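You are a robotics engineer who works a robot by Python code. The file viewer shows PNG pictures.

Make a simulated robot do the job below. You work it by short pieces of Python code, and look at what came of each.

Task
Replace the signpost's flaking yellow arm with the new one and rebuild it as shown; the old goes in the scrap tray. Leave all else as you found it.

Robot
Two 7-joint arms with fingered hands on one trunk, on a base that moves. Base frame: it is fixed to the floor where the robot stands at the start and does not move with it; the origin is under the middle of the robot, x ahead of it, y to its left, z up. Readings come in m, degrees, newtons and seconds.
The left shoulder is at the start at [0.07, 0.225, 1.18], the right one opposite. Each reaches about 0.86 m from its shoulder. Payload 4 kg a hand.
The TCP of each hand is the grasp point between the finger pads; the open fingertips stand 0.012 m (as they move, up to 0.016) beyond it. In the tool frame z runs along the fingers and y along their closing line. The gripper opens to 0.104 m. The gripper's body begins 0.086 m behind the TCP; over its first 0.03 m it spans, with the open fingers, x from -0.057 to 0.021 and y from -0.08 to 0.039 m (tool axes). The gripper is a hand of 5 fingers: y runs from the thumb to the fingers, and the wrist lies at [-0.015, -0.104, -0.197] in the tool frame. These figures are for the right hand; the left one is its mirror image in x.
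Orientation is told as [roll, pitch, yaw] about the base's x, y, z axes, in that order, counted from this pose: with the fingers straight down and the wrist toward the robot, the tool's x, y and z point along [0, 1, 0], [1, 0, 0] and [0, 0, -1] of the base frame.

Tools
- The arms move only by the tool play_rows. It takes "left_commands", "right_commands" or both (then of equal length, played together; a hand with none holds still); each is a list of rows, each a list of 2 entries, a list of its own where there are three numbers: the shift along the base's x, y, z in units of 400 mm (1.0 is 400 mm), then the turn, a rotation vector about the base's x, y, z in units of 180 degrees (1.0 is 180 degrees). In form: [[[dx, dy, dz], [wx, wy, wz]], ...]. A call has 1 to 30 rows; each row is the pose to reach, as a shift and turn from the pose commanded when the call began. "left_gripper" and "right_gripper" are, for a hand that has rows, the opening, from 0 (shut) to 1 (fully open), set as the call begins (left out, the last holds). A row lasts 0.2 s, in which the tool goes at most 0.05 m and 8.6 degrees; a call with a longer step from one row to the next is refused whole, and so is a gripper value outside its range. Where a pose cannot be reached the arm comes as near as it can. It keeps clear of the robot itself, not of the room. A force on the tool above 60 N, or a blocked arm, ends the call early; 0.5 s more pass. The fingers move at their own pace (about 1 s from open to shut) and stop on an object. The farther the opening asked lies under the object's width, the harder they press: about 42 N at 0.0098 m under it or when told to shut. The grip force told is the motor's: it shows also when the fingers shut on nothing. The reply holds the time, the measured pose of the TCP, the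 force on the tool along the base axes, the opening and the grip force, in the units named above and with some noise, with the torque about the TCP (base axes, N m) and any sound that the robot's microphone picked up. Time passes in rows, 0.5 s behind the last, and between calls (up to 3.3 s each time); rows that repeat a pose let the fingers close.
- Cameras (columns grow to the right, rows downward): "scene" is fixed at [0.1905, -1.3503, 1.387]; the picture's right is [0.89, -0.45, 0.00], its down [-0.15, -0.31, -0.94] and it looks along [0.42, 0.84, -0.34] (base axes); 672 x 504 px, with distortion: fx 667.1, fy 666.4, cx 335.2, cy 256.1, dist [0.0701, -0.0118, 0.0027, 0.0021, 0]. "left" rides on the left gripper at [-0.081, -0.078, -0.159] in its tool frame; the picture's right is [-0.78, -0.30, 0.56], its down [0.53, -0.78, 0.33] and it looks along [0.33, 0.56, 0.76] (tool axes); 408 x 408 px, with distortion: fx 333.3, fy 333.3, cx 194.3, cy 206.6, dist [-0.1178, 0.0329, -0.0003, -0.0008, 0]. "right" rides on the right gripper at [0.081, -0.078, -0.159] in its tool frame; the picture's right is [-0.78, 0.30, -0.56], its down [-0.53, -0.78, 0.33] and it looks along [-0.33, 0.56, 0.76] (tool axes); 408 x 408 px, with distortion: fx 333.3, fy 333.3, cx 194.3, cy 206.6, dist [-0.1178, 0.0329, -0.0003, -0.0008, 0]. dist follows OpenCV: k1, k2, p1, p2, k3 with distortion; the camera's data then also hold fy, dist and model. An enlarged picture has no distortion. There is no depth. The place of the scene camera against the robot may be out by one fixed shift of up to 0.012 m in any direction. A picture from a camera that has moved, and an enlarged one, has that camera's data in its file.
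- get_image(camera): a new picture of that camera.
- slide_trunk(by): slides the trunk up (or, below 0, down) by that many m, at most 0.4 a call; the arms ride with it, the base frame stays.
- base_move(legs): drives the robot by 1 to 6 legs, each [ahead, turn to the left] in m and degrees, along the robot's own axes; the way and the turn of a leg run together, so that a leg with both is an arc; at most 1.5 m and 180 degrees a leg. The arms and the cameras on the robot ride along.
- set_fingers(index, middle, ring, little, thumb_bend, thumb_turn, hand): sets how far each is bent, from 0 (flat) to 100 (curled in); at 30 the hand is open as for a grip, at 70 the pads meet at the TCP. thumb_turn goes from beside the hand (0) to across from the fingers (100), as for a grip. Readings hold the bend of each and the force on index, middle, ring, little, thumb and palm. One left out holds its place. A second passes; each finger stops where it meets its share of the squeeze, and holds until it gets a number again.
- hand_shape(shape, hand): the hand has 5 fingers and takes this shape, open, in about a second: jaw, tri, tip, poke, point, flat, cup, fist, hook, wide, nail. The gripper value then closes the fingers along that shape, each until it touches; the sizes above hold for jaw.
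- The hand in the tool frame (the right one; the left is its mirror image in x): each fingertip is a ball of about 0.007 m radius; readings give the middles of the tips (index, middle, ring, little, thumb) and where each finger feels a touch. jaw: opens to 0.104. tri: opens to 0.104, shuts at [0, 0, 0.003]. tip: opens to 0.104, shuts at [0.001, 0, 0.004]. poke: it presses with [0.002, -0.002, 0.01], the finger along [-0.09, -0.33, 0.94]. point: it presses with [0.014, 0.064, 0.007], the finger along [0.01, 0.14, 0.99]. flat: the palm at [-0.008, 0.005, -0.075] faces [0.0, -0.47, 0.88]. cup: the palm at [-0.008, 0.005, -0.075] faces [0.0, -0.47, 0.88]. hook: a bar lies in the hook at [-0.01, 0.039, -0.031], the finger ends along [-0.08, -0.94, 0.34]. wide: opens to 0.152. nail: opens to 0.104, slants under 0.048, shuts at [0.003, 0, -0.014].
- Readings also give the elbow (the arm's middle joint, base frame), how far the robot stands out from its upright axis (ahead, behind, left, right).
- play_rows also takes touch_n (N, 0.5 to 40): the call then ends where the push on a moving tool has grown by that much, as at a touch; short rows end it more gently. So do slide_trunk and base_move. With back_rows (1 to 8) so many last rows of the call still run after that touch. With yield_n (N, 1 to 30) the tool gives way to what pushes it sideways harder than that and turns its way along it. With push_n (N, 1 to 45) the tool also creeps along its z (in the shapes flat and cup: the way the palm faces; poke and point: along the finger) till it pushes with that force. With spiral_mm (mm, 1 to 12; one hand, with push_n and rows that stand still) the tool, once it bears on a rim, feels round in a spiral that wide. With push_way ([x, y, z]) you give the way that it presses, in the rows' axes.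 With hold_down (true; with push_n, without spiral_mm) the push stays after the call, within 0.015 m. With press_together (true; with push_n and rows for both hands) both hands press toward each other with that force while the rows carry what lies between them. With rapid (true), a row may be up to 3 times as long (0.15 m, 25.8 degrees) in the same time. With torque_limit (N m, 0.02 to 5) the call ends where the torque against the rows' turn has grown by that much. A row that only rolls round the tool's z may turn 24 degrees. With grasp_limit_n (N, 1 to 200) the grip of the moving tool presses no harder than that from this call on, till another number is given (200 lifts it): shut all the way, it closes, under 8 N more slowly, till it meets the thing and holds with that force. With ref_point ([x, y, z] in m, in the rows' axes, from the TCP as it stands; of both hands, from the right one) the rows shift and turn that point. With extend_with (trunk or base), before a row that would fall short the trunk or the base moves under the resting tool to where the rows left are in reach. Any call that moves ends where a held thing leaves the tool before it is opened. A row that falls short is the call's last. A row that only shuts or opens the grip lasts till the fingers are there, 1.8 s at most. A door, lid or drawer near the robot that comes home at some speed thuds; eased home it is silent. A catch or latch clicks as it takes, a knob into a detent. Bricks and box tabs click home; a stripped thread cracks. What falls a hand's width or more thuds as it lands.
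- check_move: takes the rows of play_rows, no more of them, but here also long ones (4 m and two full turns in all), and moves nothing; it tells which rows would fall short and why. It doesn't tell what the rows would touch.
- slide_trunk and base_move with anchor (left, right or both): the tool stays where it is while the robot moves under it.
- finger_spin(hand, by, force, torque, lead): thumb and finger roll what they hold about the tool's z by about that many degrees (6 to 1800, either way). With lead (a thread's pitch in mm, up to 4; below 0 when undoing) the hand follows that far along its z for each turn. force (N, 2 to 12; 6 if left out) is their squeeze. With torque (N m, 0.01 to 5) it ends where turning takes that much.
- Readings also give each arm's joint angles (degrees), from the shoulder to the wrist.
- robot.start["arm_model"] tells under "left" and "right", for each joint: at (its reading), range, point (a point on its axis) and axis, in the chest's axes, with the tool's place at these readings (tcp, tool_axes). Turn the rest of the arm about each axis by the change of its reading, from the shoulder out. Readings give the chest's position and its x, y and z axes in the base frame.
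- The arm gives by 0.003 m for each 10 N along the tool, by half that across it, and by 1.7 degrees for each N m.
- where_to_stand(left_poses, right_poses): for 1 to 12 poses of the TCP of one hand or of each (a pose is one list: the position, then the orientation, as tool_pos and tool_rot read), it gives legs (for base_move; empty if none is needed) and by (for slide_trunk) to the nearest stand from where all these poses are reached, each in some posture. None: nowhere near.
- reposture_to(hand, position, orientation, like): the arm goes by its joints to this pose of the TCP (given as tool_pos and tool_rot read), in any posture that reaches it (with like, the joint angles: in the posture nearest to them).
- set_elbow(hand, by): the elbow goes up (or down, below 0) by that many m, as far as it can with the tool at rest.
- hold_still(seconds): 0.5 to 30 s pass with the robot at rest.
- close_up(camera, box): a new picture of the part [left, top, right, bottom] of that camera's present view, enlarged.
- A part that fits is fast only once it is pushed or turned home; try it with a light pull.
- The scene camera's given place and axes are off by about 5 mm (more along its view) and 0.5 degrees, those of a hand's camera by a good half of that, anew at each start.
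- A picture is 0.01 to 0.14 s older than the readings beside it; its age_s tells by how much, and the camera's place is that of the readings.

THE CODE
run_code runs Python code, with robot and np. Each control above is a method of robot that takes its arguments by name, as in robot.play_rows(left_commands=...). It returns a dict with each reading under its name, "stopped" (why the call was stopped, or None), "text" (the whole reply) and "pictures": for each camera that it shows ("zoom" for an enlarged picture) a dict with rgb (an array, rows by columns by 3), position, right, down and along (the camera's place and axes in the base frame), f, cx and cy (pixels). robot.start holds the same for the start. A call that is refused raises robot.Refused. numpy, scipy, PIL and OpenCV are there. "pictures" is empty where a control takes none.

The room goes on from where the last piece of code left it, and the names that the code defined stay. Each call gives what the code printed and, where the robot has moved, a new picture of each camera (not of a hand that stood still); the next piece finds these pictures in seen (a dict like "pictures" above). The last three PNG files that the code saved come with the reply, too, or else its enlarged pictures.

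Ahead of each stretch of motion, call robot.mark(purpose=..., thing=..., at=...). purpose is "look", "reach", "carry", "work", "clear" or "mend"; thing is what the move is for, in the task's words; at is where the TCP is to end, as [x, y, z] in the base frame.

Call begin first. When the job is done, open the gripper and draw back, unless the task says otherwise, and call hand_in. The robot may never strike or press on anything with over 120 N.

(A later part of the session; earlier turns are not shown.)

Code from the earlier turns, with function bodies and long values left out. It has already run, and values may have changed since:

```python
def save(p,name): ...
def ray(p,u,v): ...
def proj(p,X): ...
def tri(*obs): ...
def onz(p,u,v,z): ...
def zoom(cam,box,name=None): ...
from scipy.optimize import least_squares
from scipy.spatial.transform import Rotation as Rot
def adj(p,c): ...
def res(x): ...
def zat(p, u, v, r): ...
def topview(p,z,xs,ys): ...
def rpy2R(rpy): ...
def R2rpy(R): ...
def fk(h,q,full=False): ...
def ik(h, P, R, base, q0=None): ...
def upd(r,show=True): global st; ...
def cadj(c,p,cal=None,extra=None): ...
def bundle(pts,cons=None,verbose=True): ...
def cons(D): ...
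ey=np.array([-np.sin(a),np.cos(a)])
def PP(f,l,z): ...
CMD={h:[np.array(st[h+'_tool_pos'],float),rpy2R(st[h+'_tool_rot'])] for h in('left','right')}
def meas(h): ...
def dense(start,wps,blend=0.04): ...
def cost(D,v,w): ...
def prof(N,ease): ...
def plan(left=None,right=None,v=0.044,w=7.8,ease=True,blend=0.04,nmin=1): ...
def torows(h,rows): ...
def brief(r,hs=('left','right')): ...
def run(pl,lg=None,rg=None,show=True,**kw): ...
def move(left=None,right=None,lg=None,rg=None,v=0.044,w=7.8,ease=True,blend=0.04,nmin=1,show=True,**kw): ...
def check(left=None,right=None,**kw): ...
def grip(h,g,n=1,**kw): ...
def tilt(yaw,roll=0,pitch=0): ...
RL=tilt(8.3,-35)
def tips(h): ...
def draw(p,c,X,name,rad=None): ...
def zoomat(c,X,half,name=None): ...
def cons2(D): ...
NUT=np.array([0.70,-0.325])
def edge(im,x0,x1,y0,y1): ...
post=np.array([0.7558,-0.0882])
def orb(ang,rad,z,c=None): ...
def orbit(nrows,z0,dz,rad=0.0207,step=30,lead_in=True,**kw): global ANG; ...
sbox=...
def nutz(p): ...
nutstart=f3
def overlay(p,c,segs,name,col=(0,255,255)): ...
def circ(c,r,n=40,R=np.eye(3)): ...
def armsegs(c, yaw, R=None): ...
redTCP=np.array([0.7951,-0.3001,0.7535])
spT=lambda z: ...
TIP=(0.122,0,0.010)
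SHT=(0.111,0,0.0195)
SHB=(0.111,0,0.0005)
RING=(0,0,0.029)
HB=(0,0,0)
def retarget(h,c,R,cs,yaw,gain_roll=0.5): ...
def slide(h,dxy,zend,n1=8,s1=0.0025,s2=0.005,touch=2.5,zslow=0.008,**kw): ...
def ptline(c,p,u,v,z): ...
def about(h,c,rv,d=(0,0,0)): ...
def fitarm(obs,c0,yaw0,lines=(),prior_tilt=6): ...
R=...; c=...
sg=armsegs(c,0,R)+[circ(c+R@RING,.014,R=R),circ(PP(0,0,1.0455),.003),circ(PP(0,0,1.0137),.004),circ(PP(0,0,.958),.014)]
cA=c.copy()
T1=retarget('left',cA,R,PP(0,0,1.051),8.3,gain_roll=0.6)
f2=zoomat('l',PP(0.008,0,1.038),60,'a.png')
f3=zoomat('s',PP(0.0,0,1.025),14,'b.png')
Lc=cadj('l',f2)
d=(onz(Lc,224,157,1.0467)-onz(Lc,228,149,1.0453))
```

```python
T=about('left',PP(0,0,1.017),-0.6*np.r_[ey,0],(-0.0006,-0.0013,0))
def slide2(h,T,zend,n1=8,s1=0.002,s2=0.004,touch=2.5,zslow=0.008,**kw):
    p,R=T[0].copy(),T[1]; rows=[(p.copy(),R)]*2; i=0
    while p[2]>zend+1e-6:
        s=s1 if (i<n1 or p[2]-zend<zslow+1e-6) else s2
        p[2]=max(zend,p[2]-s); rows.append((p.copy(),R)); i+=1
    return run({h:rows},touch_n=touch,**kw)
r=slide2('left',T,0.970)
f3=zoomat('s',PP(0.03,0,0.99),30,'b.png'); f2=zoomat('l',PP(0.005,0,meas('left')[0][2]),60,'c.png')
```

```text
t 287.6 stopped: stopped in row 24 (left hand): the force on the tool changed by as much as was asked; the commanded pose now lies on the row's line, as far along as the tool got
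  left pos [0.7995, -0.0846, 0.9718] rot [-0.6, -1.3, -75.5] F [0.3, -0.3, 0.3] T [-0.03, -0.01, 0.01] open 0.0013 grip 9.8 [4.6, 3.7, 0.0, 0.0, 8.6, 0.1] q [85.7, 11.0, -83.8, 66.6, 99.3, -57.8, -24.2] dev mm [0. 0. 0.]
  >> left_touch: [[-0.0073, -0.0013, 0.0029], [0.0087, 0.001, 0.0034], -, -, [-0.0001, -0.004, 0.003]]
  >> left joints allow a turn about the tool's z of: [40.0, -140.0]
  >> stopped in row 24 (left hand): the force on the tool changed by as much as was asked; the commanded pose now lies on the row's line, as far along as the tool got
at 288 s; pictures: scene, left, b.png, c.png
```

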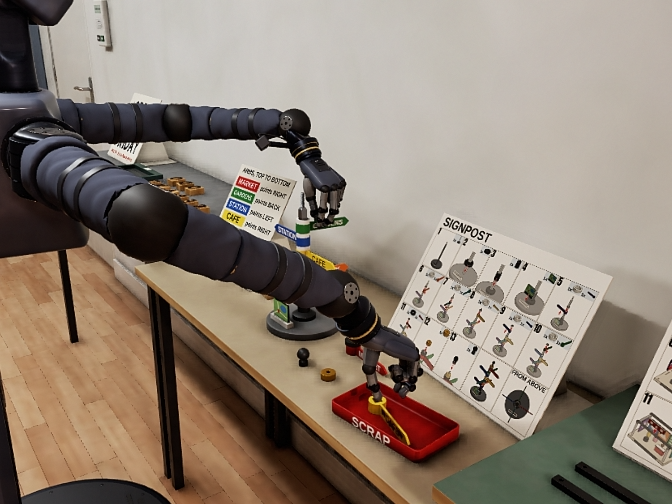

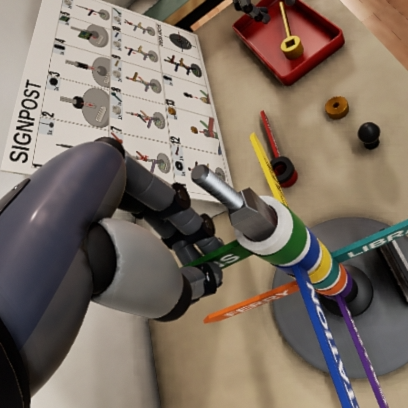

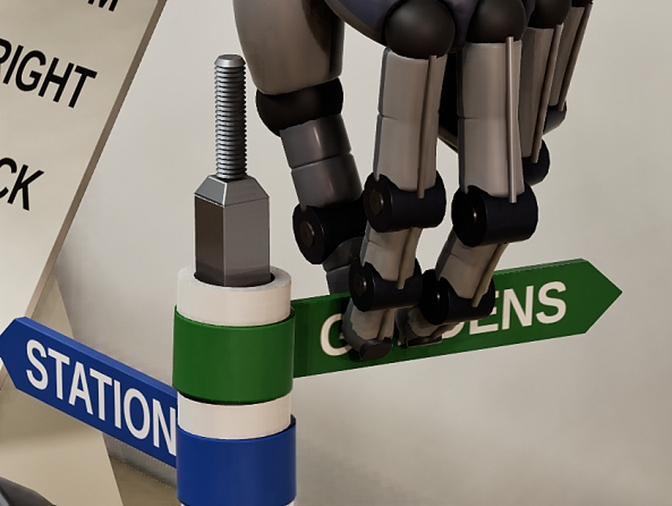

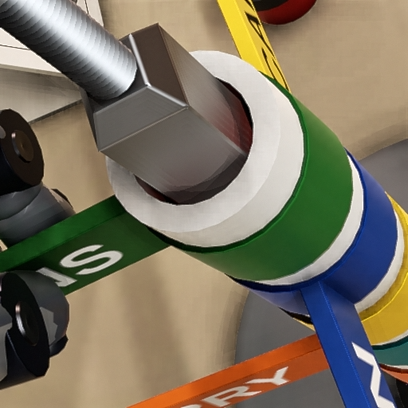

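```python
print('ring top',zat(cadj('s',f3),234,278,0))
p0=CMD['left'][0].copy()
wl=[(np.r_[p0[:2],1.06],None),(PP(.04,.09,1.06),[-15,0,-35]),(PP(0.001,.117,.987),RL),(PP(0.001,.088,.943),None)]
wr=[([0.76,-0.40,0.825],[0,0,4]),(np.r_[redTCP[:2],0.815],[0,0,8.5]),(redTCP+[0,0,0.03],None)]
check(left=wl,right=wr,blend=0.035)
robot.mark(purpose='reach',thing='red MARKET arm (left hand goes to steady the signpost)',at=list(redTCP))
pl=plan(left=wl,right=wr,blend=0.035)
for h in pl: pl[h]=[tuple(CMD[h])]*2+pl[h]
r=run(pl,lg=0.26)
rB=zoom('right',[70,160,250,340],'a.png'); f2=zoomat('l',PP(0,.088,.94),60,'b.png')
```

```text
ring top 0.9872
rows 16 every row is in reach
left fingertips at the last pose, as now bent (base frame): [[0.749, -0.008, 0.945], [0.749, 0.005, 0.936], [0.731, 0.056, 0.982], [0.728, 0.068, 0.981], [0.735, -0.002, 0.94]]
right fingertips at the last pose, as now bent (base frame): [[0.814, -0.29, 0.78], [0.816, -0.307, 0.78], [0.791, -0.327, 0.84], [0.791, -0.339, 0.846], [0.773, -0.304, 0.781]]
t 292.5 stopped: None
  left pos [0.7447, -0.001, 0.944] rot [-34.8, -0.3, 8.4] F [-0.5, 0.3, 0.7] T [0.0, 0.0, 0.01] open 0.0277 grip 0.0 [0.0, 0.0, 0.0, 0.0, 0.0, 0.0] q [78.2, 36.8, -90.5, 114.6, 35.8, -58.3, 112.0] dev mm [ 0.6 -0.   1. ]
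  right pos [0.7949, -0.3004, 0.7846] rot [-0.3, 0.3, 8.6] F [-1.1, 0.3, -0.5] T [0.03, 0.0, 0.0] open 0.0268 grip 0.0 [0.0, 0.0, 0.0, 0.1, 0.0, 0.0] q [79.8, 55.0, -109.9, 90.7, -129.8, 33.6, -127.2] dev mm [-0.2 -0.3  1.1]
  >> left joints allow a turn about the tool's z of: [360.0, -100.0]
  >> right joints allow a turn about the tool's z of: [160.0, -10.0]
at 292 s; pictures: scene, right, left, a.png, b.png
```

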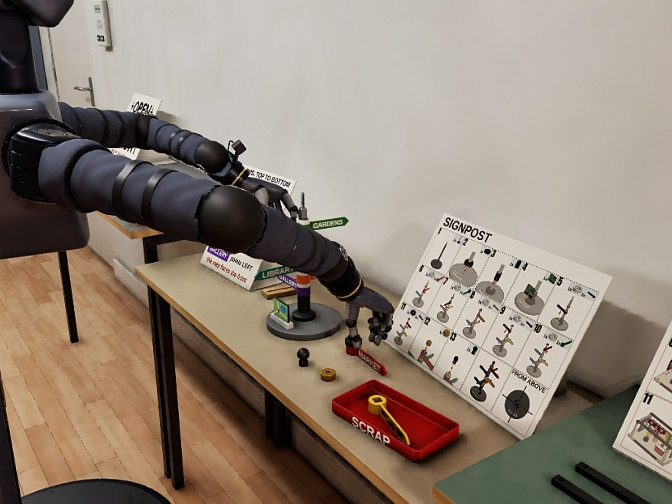

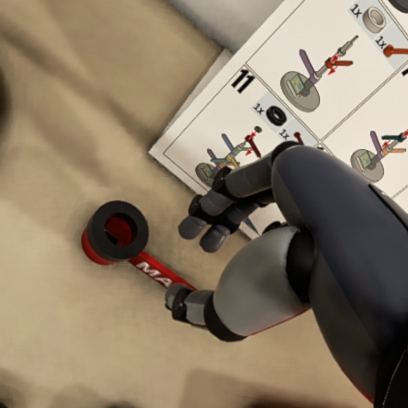

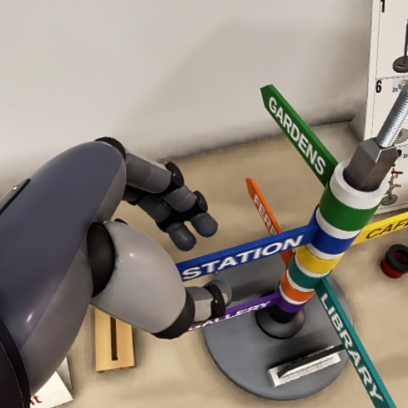

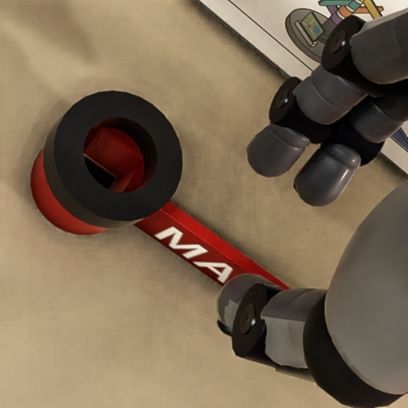

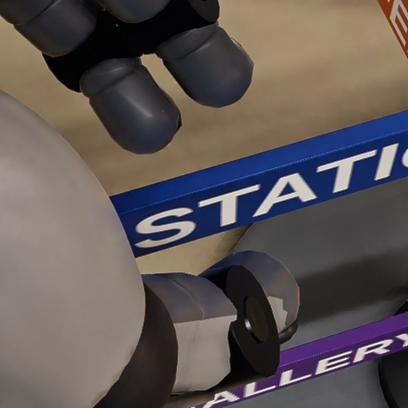

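```python
Rc=cadj('r',rB); a1=onz(Rc,170,206,0.7595); a2=onz(Rc,285,290,0.7595); print(a1,a2,np.degrees(np.arctan2(*(a2-a1)[[1,0]])),onz(Rc,119,155,0.769))
r=move(right=[(redTCP+[0.0005,0,0.0008],None)],v=0.012,show=False)
r=run({'left':[tuple(CMD['left'])]*6,'right':[tuple(CMD['right'])]*6},lg=0,rg=0,grasp_limit_n=10); print(r['right_fingertips'])
rB=zoom('right',[80,160,260,340],'a.png')
```

```text
[ 0.794  -0.2777  0.7595] [ 0.7961 -0.3218  0.7595] -87.33352554575181 [ 0.7917 -0.2561  0.769 ]
t 296.1 stopped: None
  left pos [0.7448, -0.0007, 0.944] rot [-34.8, -0.3, 8.3] F [0.6, 1.5, 0.0] T [0.01, -0.01, 0.02] open 0.0002 grip 10.4 [3.9, 4.9, 0.0, 0.1, 8.9, 0.1] q [78.2, 36.8, -90.5, 114.6, 35.8, -58.4, 111.9] dev mm [0.7 0.3 1. ]
  right pos [0.7952, -0.3009, 0.754] rot [-0.3, 0.3, 8.6] F [0.7, -0.5, -0.1] T [-0.01, 0.04, -0.01] open 0.0008 grip 9.7 [4.6, 4.5, 0.0, 0.0, 9.2, 0.1] q [75.8, 53.1, -109.4, 87.2, -133.3, 30.9, -124.9] dev mm [-0.4 -0.8 -0.3]
  >> left_mean force: [-0.18, -0.03, 0.08]
  >> left_touch: [[-0.0084, 0.0023, 0.0034], [0.0076, 0.0027, 0.0034], -, -, [0.0008, -0.0019, 0.0032]]
  >> right_mean force: [-0.06, 0.11, 0.09]
  >> right_touch: [[0.0081, 0.0005, 0.0036], [-0.0089, 0.0023, 0.0033], -, -, [0.0, -0.0022, 0.0031]]
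  >> left joints allow a turn about the tool's z of: [360.0, -100.0]
  >> right joints allow a turn about the tool's z of: [150.0, -10.0]
[[0.008, 0.0058, 0.004], [-0.0094, 0.0067, 0.004], [-0.0251, -0.0058, -0.0638], [-0.0352, -0.006, -0.0708], [-0.0005, -0.0078, 0.0032]]
at 296 s; pictures: scene, right, left, a.png
```

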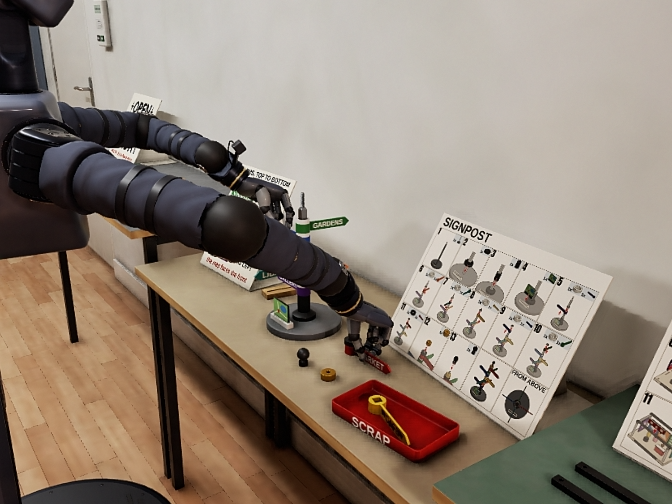

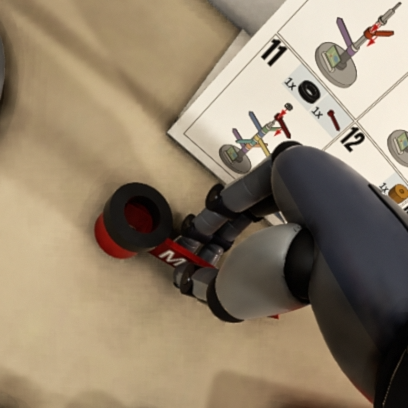

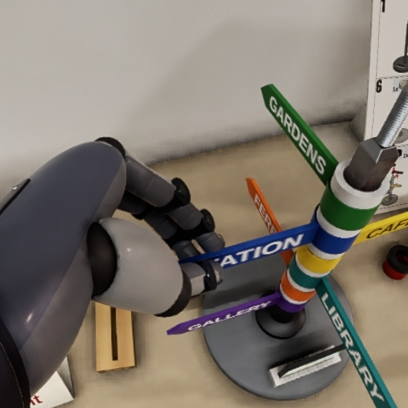

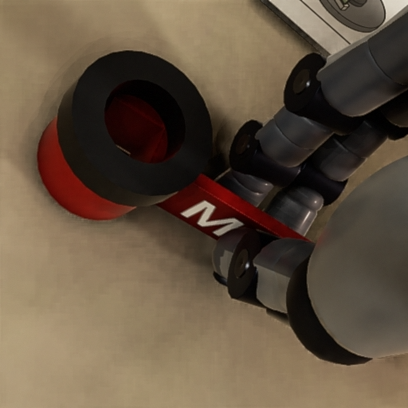

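```python
Rc=cadj('r',rB); rg=onz(Rc,144,121,0.769); a1=onz(Rc,200,178,0.7595); a2=onz(Rc,300,238,0.7595); yw=np.degrees(np.arctan2(*(a2-a1)[[1,0]])); print(rg,a1,a2,yw)
pm=meas('right')[0]
c=rg-[0,0,0.029]+(CMD['right'][0]-pm)*[.5,.5,0]; c[2]=0.7405
T1=retarget('right',c,Rot.from_euler('z',yw,degrees=True).as_matrix(),PP(0,0,1.056),-81.7); print(T1[0],R2rpy(T1[1]))
wr=[(np.r_[redTCP[:2],0.98],None),([0.79,-0.25,1.084],T1[1]),(T1[0]+[0,0,0.014],None),T1]
check(right=wr,blend=0.06)
robot.mark(purpose='carry',thing='red MARKET arm with the collar, onto the post',at=list(T1[0]-[0,0,0.069]))
r=move(right=wr,blend=0.06,v=0.04)
f2=zoomat('r',PP(0,-0.012,1.06),80,'a.png'); f3=zoomat('s',PP(0,-0.04,1.06),30,'b.png')
```

```text
[ 0.7894 -0.257   0.769 ] [ 0.7928 -0.2784  0.7595] [ 0.7981 -0.3108  0.7595] -80.56341368279762
[ 0.761  -0.1319  1.0696] [0.3    0.0049 7.3634]
rows 13 every row is in reach
right fingertips at the last pose, as now bent (base frame): [[0.765, -0.124, 1.066], [0.768, -0.141, 1.066], [0.758, -0.158, 1.134], [0.759, -0.169, 1.14], [0.752, -0.134, 1.067]]
t 299.4 stopped: None
  right pos [0.76, -0.1331, 1.072] rot [0.5, 0.0, 7.5] F [0.5, -0.8, -1.0] T [0.02, 0.01, -0.04] open 0.0008 grip 9.5 [4.6, 4.4, 0.0, 0.0, 9.0, 0.1] q [111.1, 42.8, -99.6, 108.5, -105.9, 70.5, -117.3] dev mm [-1.  -1.2  2.4]
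  >> left_touch: [[-0.009, 0.0015, 0.003], [0.0091, 0.0012, 0.0028], -, -, [-0.0005, -0.0019, 0.0024]]
  >> right_touch: [[0.0085, 0.002, 0.0039], [-0.009, 0.0022, 0.0035], -, -, [0.0004, -0.0022, 0.0031]]
  >> right joints allow a turn about the tool's z of: [160.0, -30.0]
at 299 s; pictures: scene, right, a.png, b.png
```

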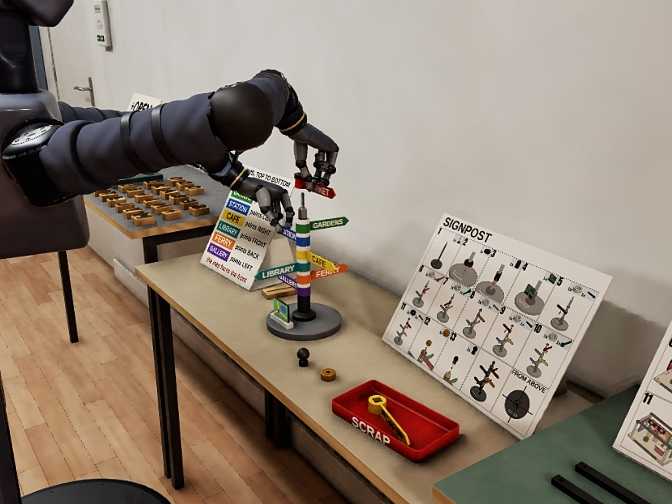

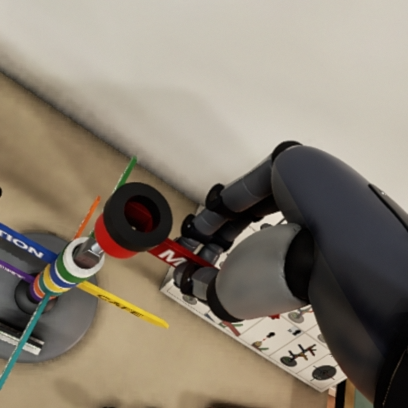

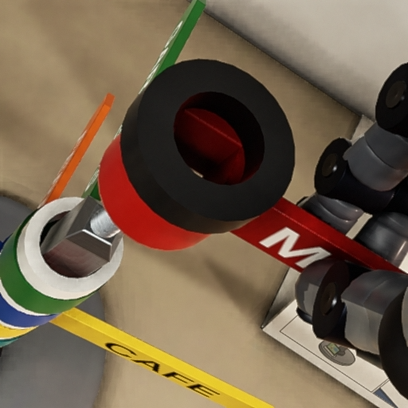

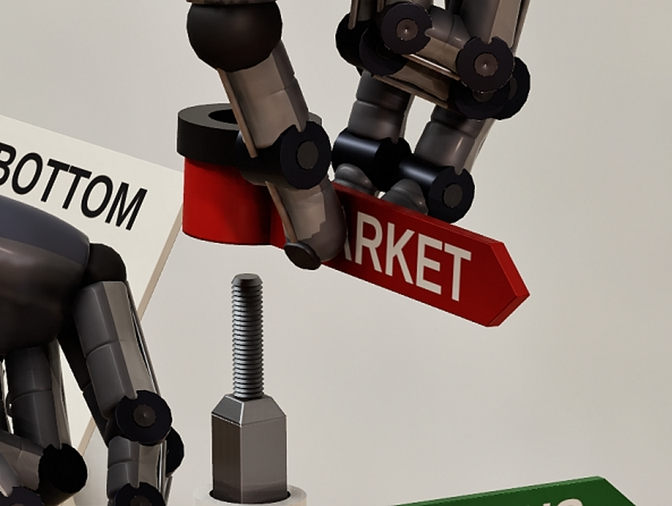

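```python
c,R=fitarm([('r',f2,RING,219,138),('s',f3,RING,248,117),('s',f3,HB,244,232),('s',f3,TIP,525,296),('s',f3,SHT,497,243),('s',f3,SHB,493,325)],PP(0,0,1.056),-81.7,
  lines=[('r',f2,(0,.002,.0195),284,198),('r',f2,(0,.002,.0195),400,268),('r',f2,(0,-.002,.0005),232,232),('r',f2,(0,-.002,.0005),298,272)])
sg=armsegs(c,0,R)+[circ(c+R@RING,.0177,R=R),circ(PP(0,0,1.0455),.003),circ(PP(0,0,1.0137),.004),circ(PP(0,0,.987),.014)]
overlay(f2,'r',sg,'a.png'); overlay(f3,'s',sg,'b.png')
```

```text
hub [ 0.7542 -0.0892  1.0569] roll,droop,yaw [ -3.4   0.3 -82.3] camshift [-0.6  0.1 -0.4] cost 3.6
at 299 s; pictures: a.png, b.png
```

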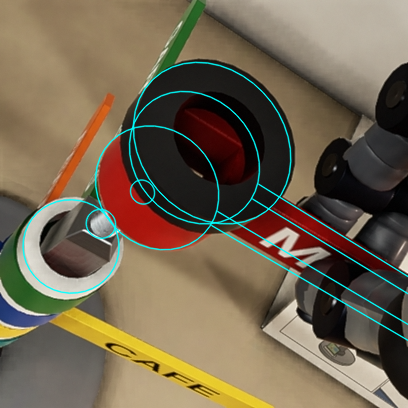

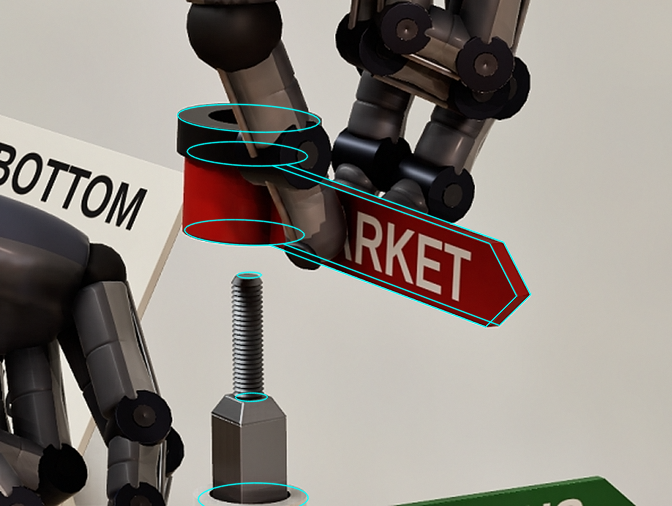

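```python
cA=c.copy(); cA[:2]=post+[-0.0008,-0.0006]
T1=retarget('right',cA,R,PP(0,0,1.051),-81.7,gain_roll=0.8); print(T1[0],R2rpy(T1[1]))
r=move(right=[T1,(T1[0]+[0,0,-0.034],None)],v=0.005,w=2,touch_n=2,blend=0.002)
f2=zoomat('r',PP(0,-0.008,1.038),60,'a.png'); f3=zoomat('s',PP(0.0,0,1.025),14,'b.png'); f4=zoom('left',[335,75,408,185],'c.png')
```

```text
[ 0.7616 -0.1313  1.0637] [ 0.2811 -2.7541  7.9482]
t 301.8 stopped: None
  right pos [0.7599, -0.1329, 1.0292] rot [0.2, -2.5, 7.8] F [-0.3, 0.0, -0.3] T [0.0, 0.0, -0.01] open 0.0008 grip 9.7 [4.7, 4.5, 0.0, 0.1, 9.0, 0.0] q [106.9, 43.8, -101.8, 112.2, -114.9, 67.0, -112.2] dev mm [-1.7 -1.6 -0.5]
  >> left_touch: [[-0.0088, 0.0019, 0.0029], [0.0086, 0.0021, 0.0037], -, -, [-0.0006, -0.002, 0.0035]]
  >> right_touch: [[0.0077, 0.0018, 0.0043], [-0.0095, 0.0021, 0.003], -, -, [-0.0007, -0.0014, 0.0028]]
  >> right joints allow a turn about the tool's z of: [320.0, -40.0]
at 302 s; pictures: scene, right, a.png, b.png, c.png
```

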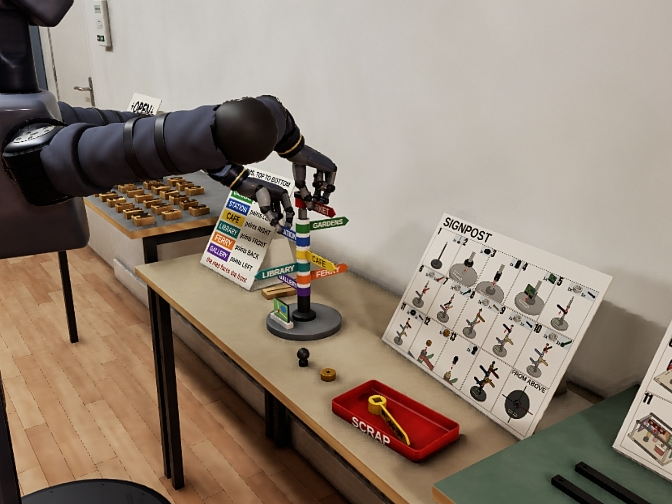

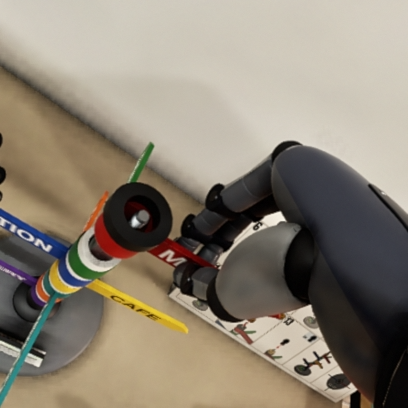

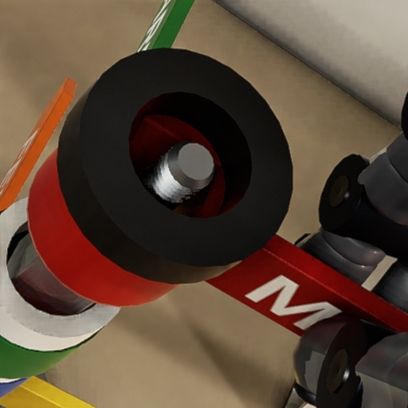

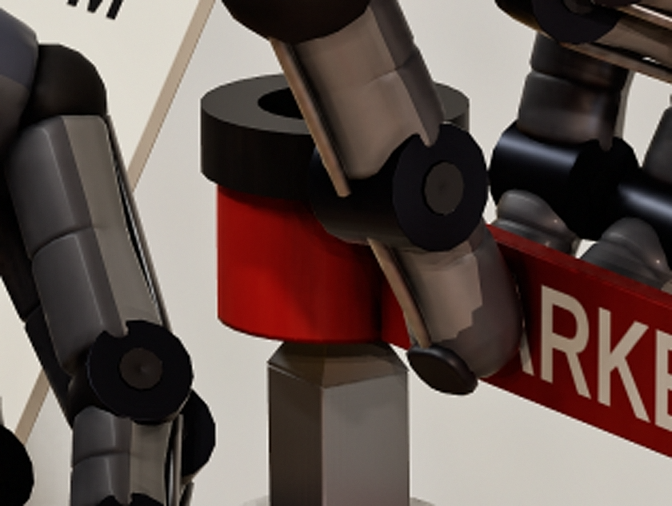

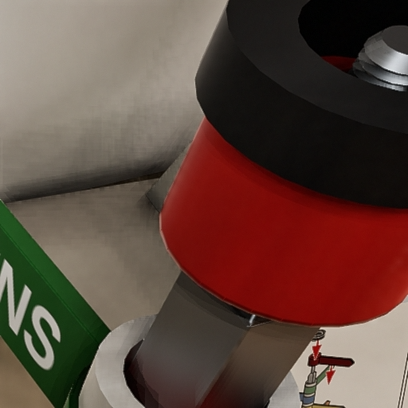

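```python
Rc=cadj('r',f2); d=(onz(Rc,190,153,1.0453)-onz(Rc,196,160,1.0453)); print(d*1000,'along scene right',d@[.8948,-.4465,0]*1000)
dxy=-d[:2]+0.0006*np.array([.8948,-.4465])-(-(d@[.8948,-.4465,0]))*np.array([.8948,-.4465])
print(dxy*1000)
T=(CMD['right'][0]+np.r_[dxy,0],CMD['right'][1])
r=slide2('right',T,0.997,n1=10)
f3=zoomat('s',PP(0,-0.03,1.0),30,'b.png'); f2=zoomat('r',PP(0,-0.005,1.015),60,'a.png'); f4=zoom('left',[320,70,408,220],'c.png')
```

```text
[0.3061 1.3654 0.    ] along scene right -0.3357113425784533
[-0.0697 -1.4834]
t 305.7 stopped: stopped in row 17 (right hand): the force on the tool changed by as much as was asked; the commanded pose now lies on the row's line, as far along as the tool got
  right pos [0.7596, -0.1339, 1.0014] rot [0.2, -2.5, 7.8] F [-0.8, -1.4, 1.5] T [-0.03, 0.02, -0.01] open 0.0007 grip 10.1 [3.8, 3.3, 0.0, 0.1, 8.2, 0.0] q [103.7, 44.1, -103.1, 112.8, -119.2, 65.2, -110.2] dev mm [0. 0. 0.]
  >> left_touch: [[-0.0085, 0.0024, 0.0044], [0.0088, 0.0018, 0.0035], -, -, [-0.0005, -0.0026, 0.0024]]
  >> right_touch: [[0.0082, 0.0017, 0.0031], [-0.0079, 0.0019, 0.0029], -, -, [0.001, -0.0002, 0.0019]]
  >> right joints allow a turn about the tool's z of: [320.0, -40.0]
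  >> stopped in row 17 (right hand): the force on the tool changed by as much as was asked; the commanded pose now lies on the row's line, as far along as the tool got
at 306 s; pictures: scene, right, b.png, a.png, c.png
```

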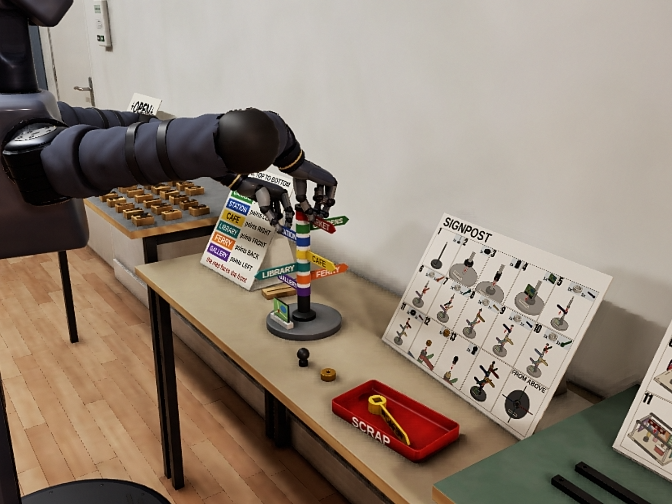

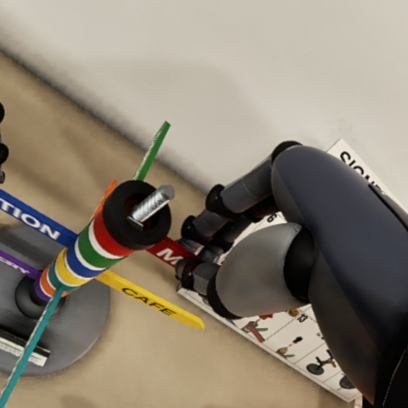

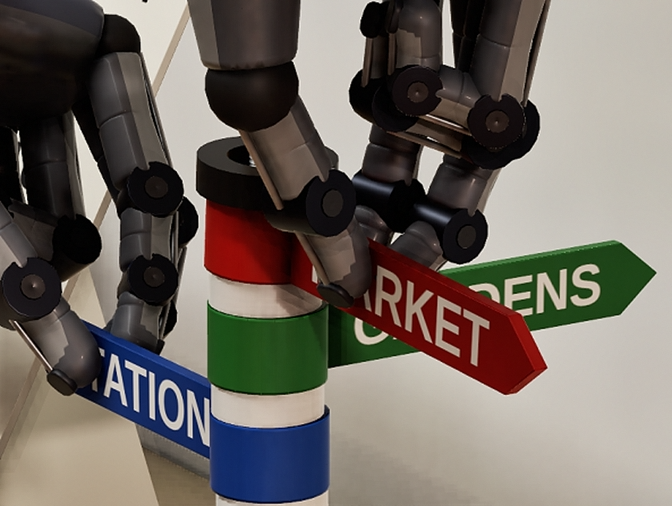

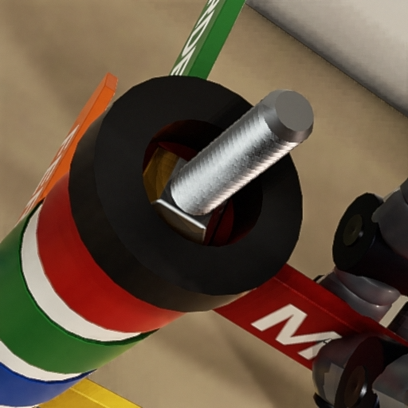

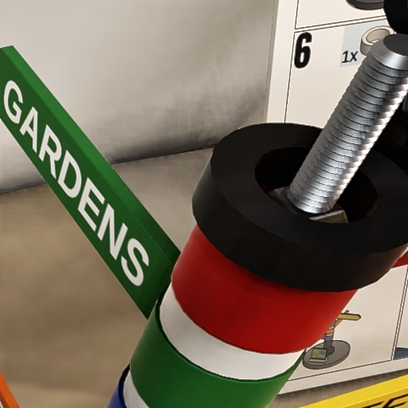

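```python
p0=CMD['right'][0].copy()
robot.mark(purpose='clear',thing='red MARKET arm',at=[0.70,-0.325,0.83])
pl=plan(right=[(p0+[0,-0.003,0.055],None),([0.705,-0.29,1.03],[0,0,8.5]),(np.r_[NUT,0.94],None),(np.r_[NUT,0.83],None)],blend=0.04); pl['right']=[tuple(CMD['right'])]*2+pl['right']
r=run(pl,rg=0.26,show=False)
robot.mark(purpose='reach',thing='brass nut',at=[0.699,-0.3256,0.7535])
r=upd(robot.hand_shape(shape='tip',hand='right'),False)
r=move(right=[([0.699,-0.3256,0.778],None)],rg=0.42,v=0.02)
nR2=zoomat('r',np.r_[NUT,0.75],55,'a.png'); nS2=zoomat('s',np.r_[NUT,0.76],22,'b.png')
```

```text
t 312.6 stopped: None
  right pos [0.6996, -0.3257, 0.7766] rot [-0.1, 0.0, 8.7] F [0.0, -0.1, 0.1] T [0.03, 0.03, -0.02] open 0.0423 grip 0.1 [0.0, 0.0, 0.1, 0.0, 0.0, 0.0] q [77.2, 69.1, -112.4, 108.2, -145.6, 34.4, -116.5] dev mm [ 0.6 -0.1 -1.4]
  >> left_touch: [[-0.0089, 0.0018, 0.0048], [0.009, 0.0019, 0.0032], -, -, [-0.0003, -0.0017, 0.0031]]
  >> right joints allow a turn about the tool's z of: [330.0, -20.0]
at 313 s; pictures: scene, right, a.png, b.png
```

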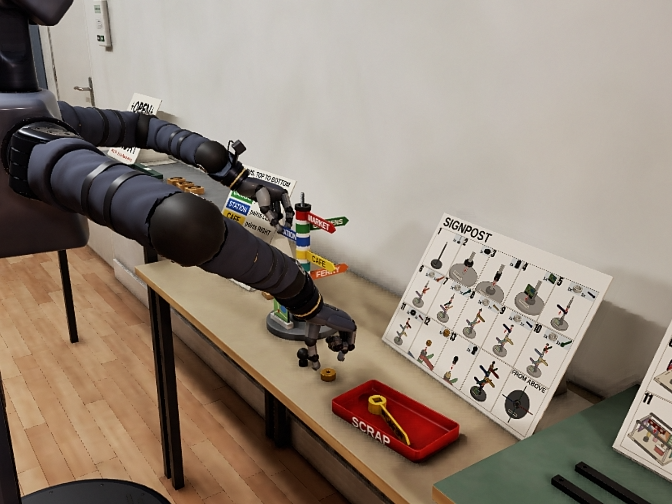

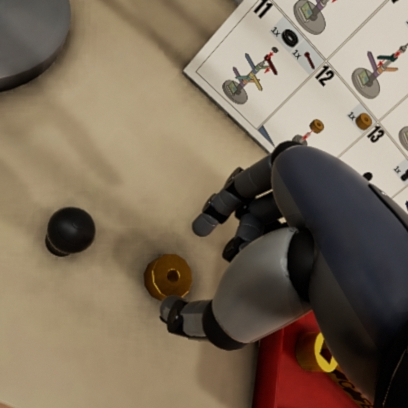

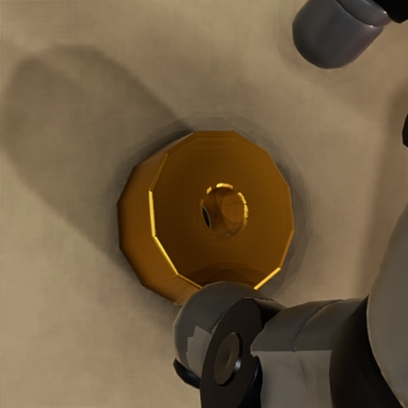

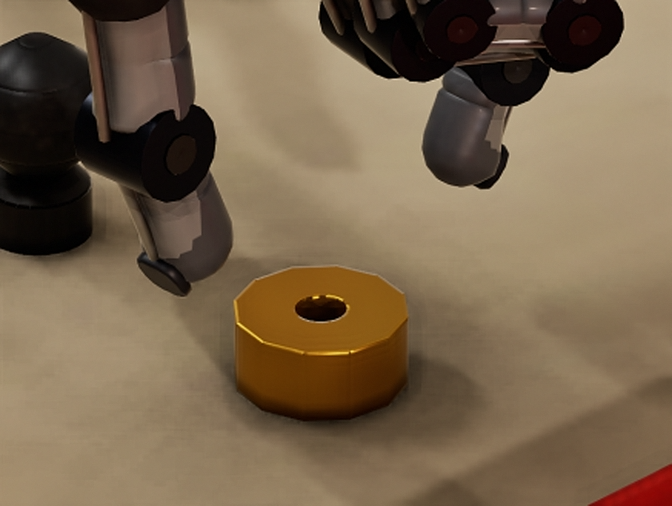

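```python
nt=tri((cadj('r',nR2),224,210),(cadj('s',nS2),322,308)); print(nt,onz(cadj('r',nR2),224,210,0.7545))
nxy=onz(cadj('r',nR2),224,210,0.7545)[:2]+0.5*(CMD['right'][0]-meas('right')[0])[:2]
r=move(right=[(np.r_[nxy+[0.0005,0],0.7542],None)],v=0.01,show=False)
r=run({'right':[tuple(CMD['right'])]*6},rg=0,grasp_limit_n=7); print(r['right_fingertips'])
f2=zoomat('r',np.r_[nxy,0.752],55,'a.png')
```

```text
(array([ 0.6976, -0.3271,  0.7531]), [0.0016, 0.0016]) [ 0.6987 -0.327   0.7545]
t 316.4 stopped: None
  right pos [0.6998, -0.3275, 0.7529] rot [-0.1, 0.0, 8.7] F [0.1, -0.6, 0.3] T [0.02, 0.0, -0.01] open 0.0249 grip 6.6 [6.9, 0.0, 0.1, 0.1, 7.0, 0.0] q [76.1, 67.3, -114.9, 105.5, -150.3, 31.9, -111.7] dev mm [ 0.9 -0.5 -1.3]
  >> left_mean force: [0.04, -0.03, -0.05]
  >> left_touch: [[-0.0086, 0.0011, 0.0027], [0.0089, 0.0016, 0.0035], -, -, [-0.0006, -0.0032, 0.0034]]
  >> right_mean force: [-0.14, -0.05, 0.08]
  >> right_touch: [[0.0005, 0.0141, 0.0035], -, -, -, [-0.0003, -0.0153, 0.0027]]
  >> right joints allow a turn about the tool's z of: [340.0, -20.0]
[[0.0008, 0.0188, 0.0045], [-0.0077, -0.0026, -0.0566], [-0.0252, -0.0062, -0.0644], [-0.0356, -0.0063, -0.0704], [0.0001, -0.0217, 0.0035]]
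at 316 s; pictures: scene, right, a.png
```

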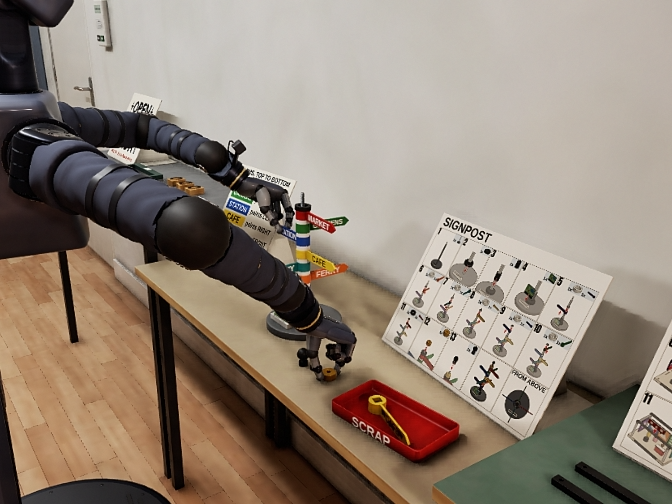

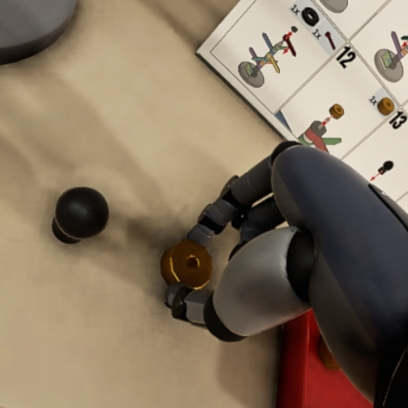

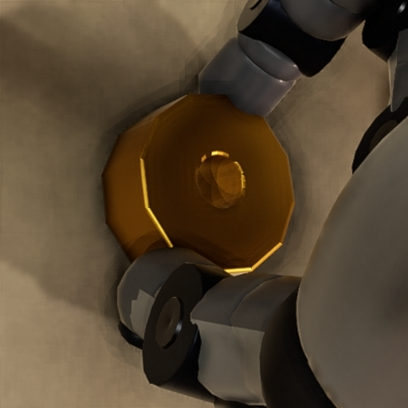

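```python
post=np.array([0.7552,-0.0884])
robot.mark(purpose='carry',thing='brass nut, onto the stud',at=list(PP(0,0,1.033)))
wr=[(np.r_[CMD['right'][0][:2],0.97],None),([0.715,-0.24,1.078],[0,0,8.3]),(PP(0.0005,0,1.078),None),(PP(0.0005,0,1.0625),None)]
r=move(right=wr,blend=0.06)
f2=zoomat('r',PP(0,0,1.055),50,'a.png'); f3=zoomat('s',PP(0,0,1.05),14,'b.png'); f4=zoom('left',[335,30,408,140],'c.png')
```

```text
t 319.8 stopped: None
  right pos [0.756, -0.0892, 1.0615] rot [-0.1, 0.0, 8.7] F [-0.6, 0.9, 0.0] T [0.0, 0.01, 0.06] open 0.0248 grip 7.0 [6.7, 0.0, 0.0, 0.0, 6.7, 0.1] q [110.1, 36.0, -99.3, 107.6, -107.6, 71.5, -112.4] dev mm [ 0.3 -0.9 -1. ]
  >> left_touch: [[-0.0093, 0.0006, 0.0022], [0.0088, 0.0007, 0.0031], -, -, [0.0002, -0.0025, 0.0036]]
  >> right_touch: [[0.001, 0.0141, 0.0043], -, -, -, [-0.0002, -0.0152, 0.0029]]
  >> right joints allow a turn about the tool's z of: [160.0, -40.0]
at 320 s; pictures: scene, right, a.png, b.png, c.png
```

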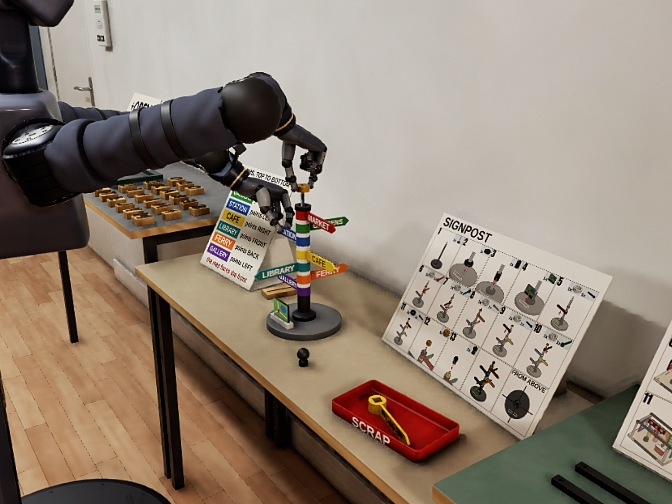

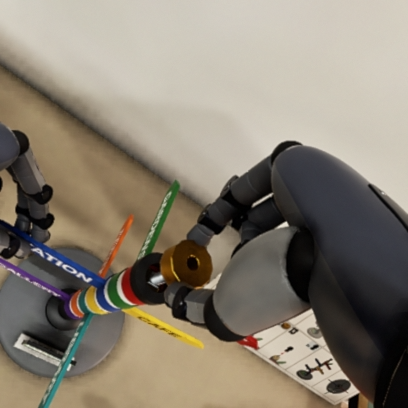

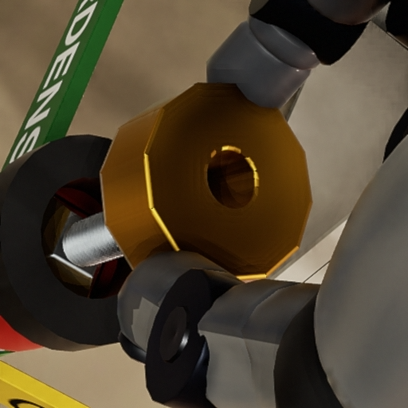

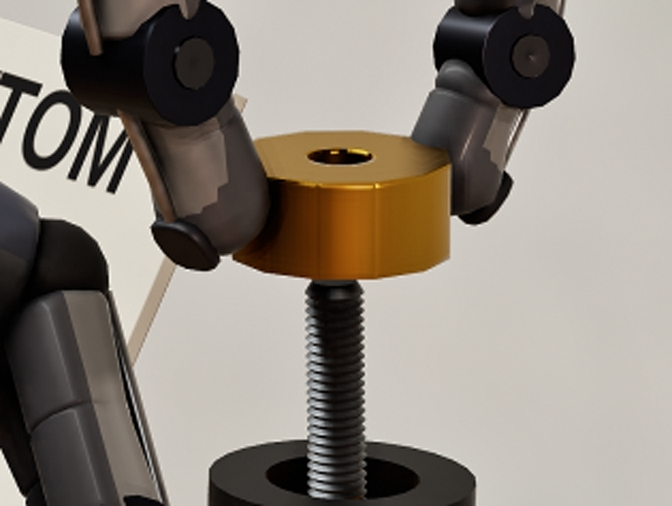

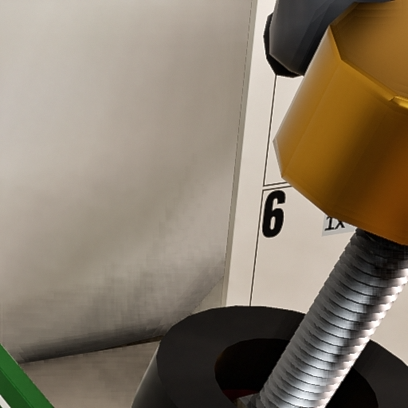

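```python
Rc,Sc=cadj('r',f2),cadj('s',f3); zt=zat(Sc,340,156,0); print(zt,'stud top',zat(Sc,335,283,0))
n_=onz(Rc,233,178,zt); b_=onz(Rc,81,241,1.0137); d=n_-b_; print(n_,b_,d*1000,d@[.8948,-.4465,0]*1000)
overlay(f2,'r',[circ(b_,.004),circ(np.r_[b_[:2],1.022],.004),circ(n_,.0045),circ(n_,.015),circ(n_-[0,0,.014],.015)],'a.png')
Lc=cadj('l',f4); print(proj(Lc,[PP(0,0,1.0137),PP(0,0,1.0455)]))
overlay(f4,'l',[circ(np.r_[b_[:2],1.0137],.004),circ(np.r_[b_[:2],1.044],.004),circ(n_,.015),circ(n_-[0,0,.014],.015)],'b.png')
```

```text
1.0622 stud top 1.0448
[ 0.7575 -0.0879  1.0622] [ 0.7566 -0.0886  1.0137] [ 0.9056  0.6556 48.5   ] 0.5176012156389548
[[277.5573 419.8337]
 [406.468  212.1429]]
at 320 s; pictures: a.png, b.png
```

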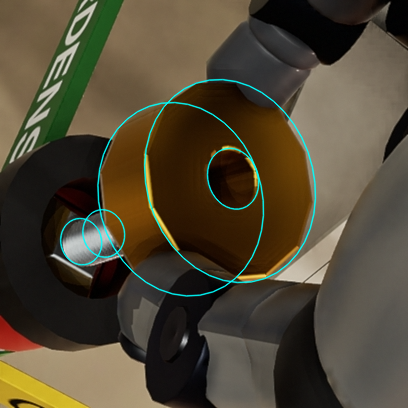

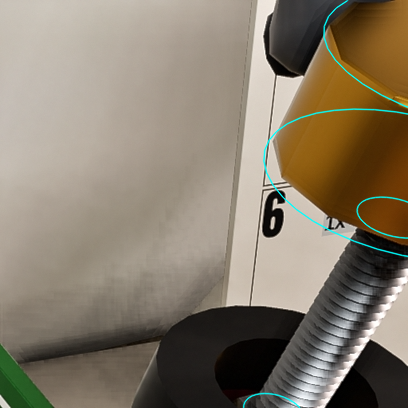

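```python
T=(CMD['right'][0]+[-0.0011,-0.0004,0],CMD['right'][1]); nutT=T[0].copy()
r=slide2('right',T,1.031,n1=6,s1=0.0015,s2=0.003,touch=2.0,zslow=0.006)
f3=zoom('scene',sbox,'b.png'); print(nutz(f3), nutz(nutstart)); f2=zoomat('r',PP(0,0,1.03),55,'a.png'); f4=zoom('left',[328,70,408,180],'c.png')
```

```text
t 323.2 stopped: stopped in row 15 (right hand): the force on the tool changed by as much as was asked; the commanded pose now lies on the row's line, as far along as the tool got
  right pos [0.756, -0.0881, 1.0374] rot [-0.1, 0.0, 8.7] F [0.1, -0.3, -1.1] T [0.0, 0.01, 0.0] open 0.0231 grip 6.9 [6.6, 0.0, 0.1, 0.1, 6.9, 0.1] q [107.7, 36.3, -100.6, 108.8, -111.0, 70.0, -110.4] dev mm [0. 0. 0.]
  >> left_touch: [[-0.0087, 0.001, 0.0026], [0.0092, 0.0008, 0.0025], -, -, [0.0002, -0.0028, 0.0038]]
  >> right_touch: [[0.0009, 0.0145, 0.004], -, -, -, [0.0015, -0.015, 0.0029]]
  >> right joints allow a turn about the tool's z of: [310.0, -40.0]
  >> stopped in row 15 (right hand): the force on the tool changed by as much as was asked; the commanded pose now lies on the row's line, as far along as the tool got
(1.0235, np.float64(346.0)) (1.0216, np.float64(335.0))
at 323 s; pictures: scene, right, b.png, a.png, c.png
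```

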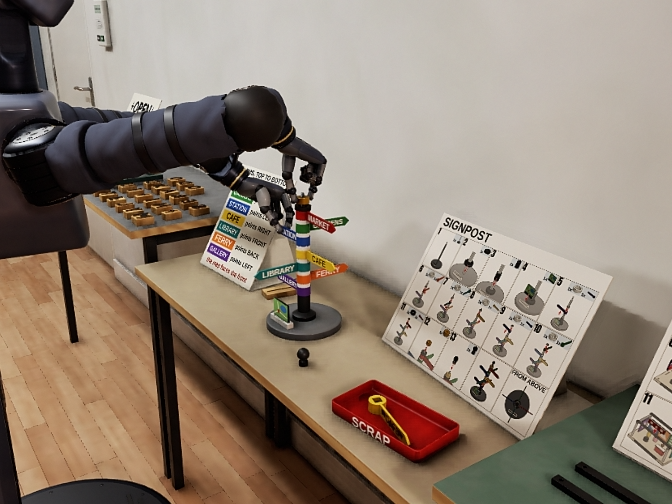

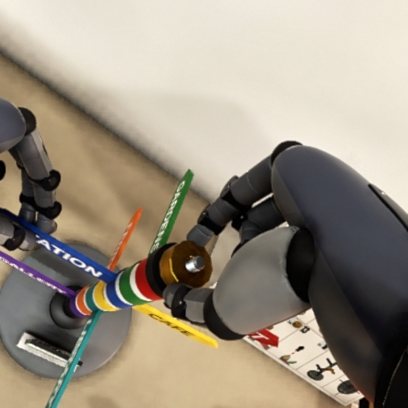

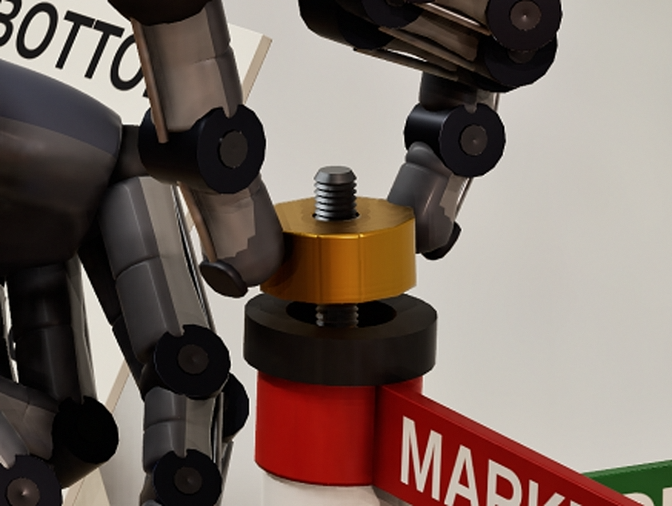

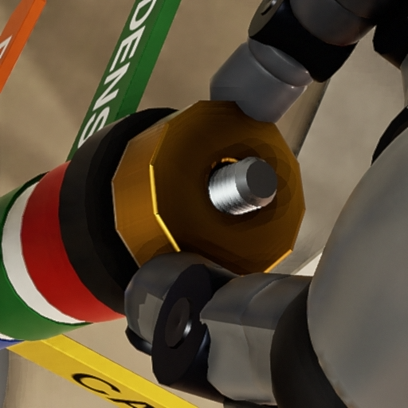

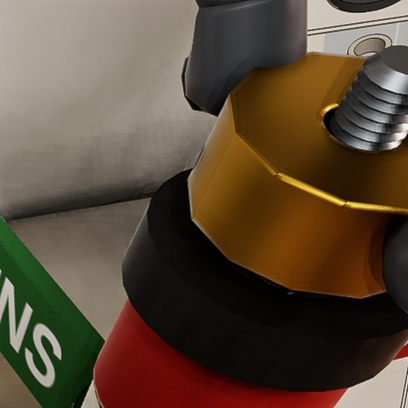

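```python
CMD['right'][0]=np.r_[nutT[:2],1.0378]
robot.mark(purpose='work',thing='screw the brass nut down',at=list(PP(0,0,1.034)))
pl=plan(right=[(np.r_[nutT[:2],1.0355],None)],v=0.001,ease=False)
p1=pl['right'][-1]; sv=list(CMD['right']); CMD['right']=list(p1)
p2=plan(right=[(np.r_[nutT[:2],1.0352],[0,0,-91])],w=12); CMD['right']=sv
r=run({'right':pl['right']+p2['right']},push_n=2.5); print(r['right_fingertips'])
f3=zoom('scene',sbox,'b.png'); f2=zoomat('r',PP(0,0,1.03),55,'a.png'); f4=zoom('left',[328,70,408,180],'c.png')
```

```text
t 326.5 stopped: None
  right pos [0.7565, -0.0903, 1.0348] rot [0.2, 0.1, -90.9] F [-1.0, -2.6, 3.2] T [-0.03, -0.02, 0.03] open 0.0242 grip 7.2 [8.2, 0.0, 0.1, 0.0, 6.0, 0.0] q [106.1, 8.0, -103.9, 74.3, -88.5, 116.4, -28.8] dev mm [0. 0. 0.]
  >> left_touch: [[-0.0091, 0.0006, 0.003], [0.0097, 0.0013, 0.0037], -, -, [0.0003, -0.0022, 0.0026]]
  >> right_touch: [[0.0001, 0.0147, 0.0042], -, -, -, [-0.0002, -0.0141, 0.0034]]
  >> right joints allow a turn about the tool's z of: [210.0, -140.0]
[[0.0003, 0.0193, 0.0039], [-0.0074, -0.0023, -0.0594], [-0.0264, -0.0041, -0.0666], [-0.0366, -0.0057, -0.0697], [-0.0006, -0.0187, 0.0028]]
at 327 s; pictures: scene, right, b.png, a.png, c.png
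```

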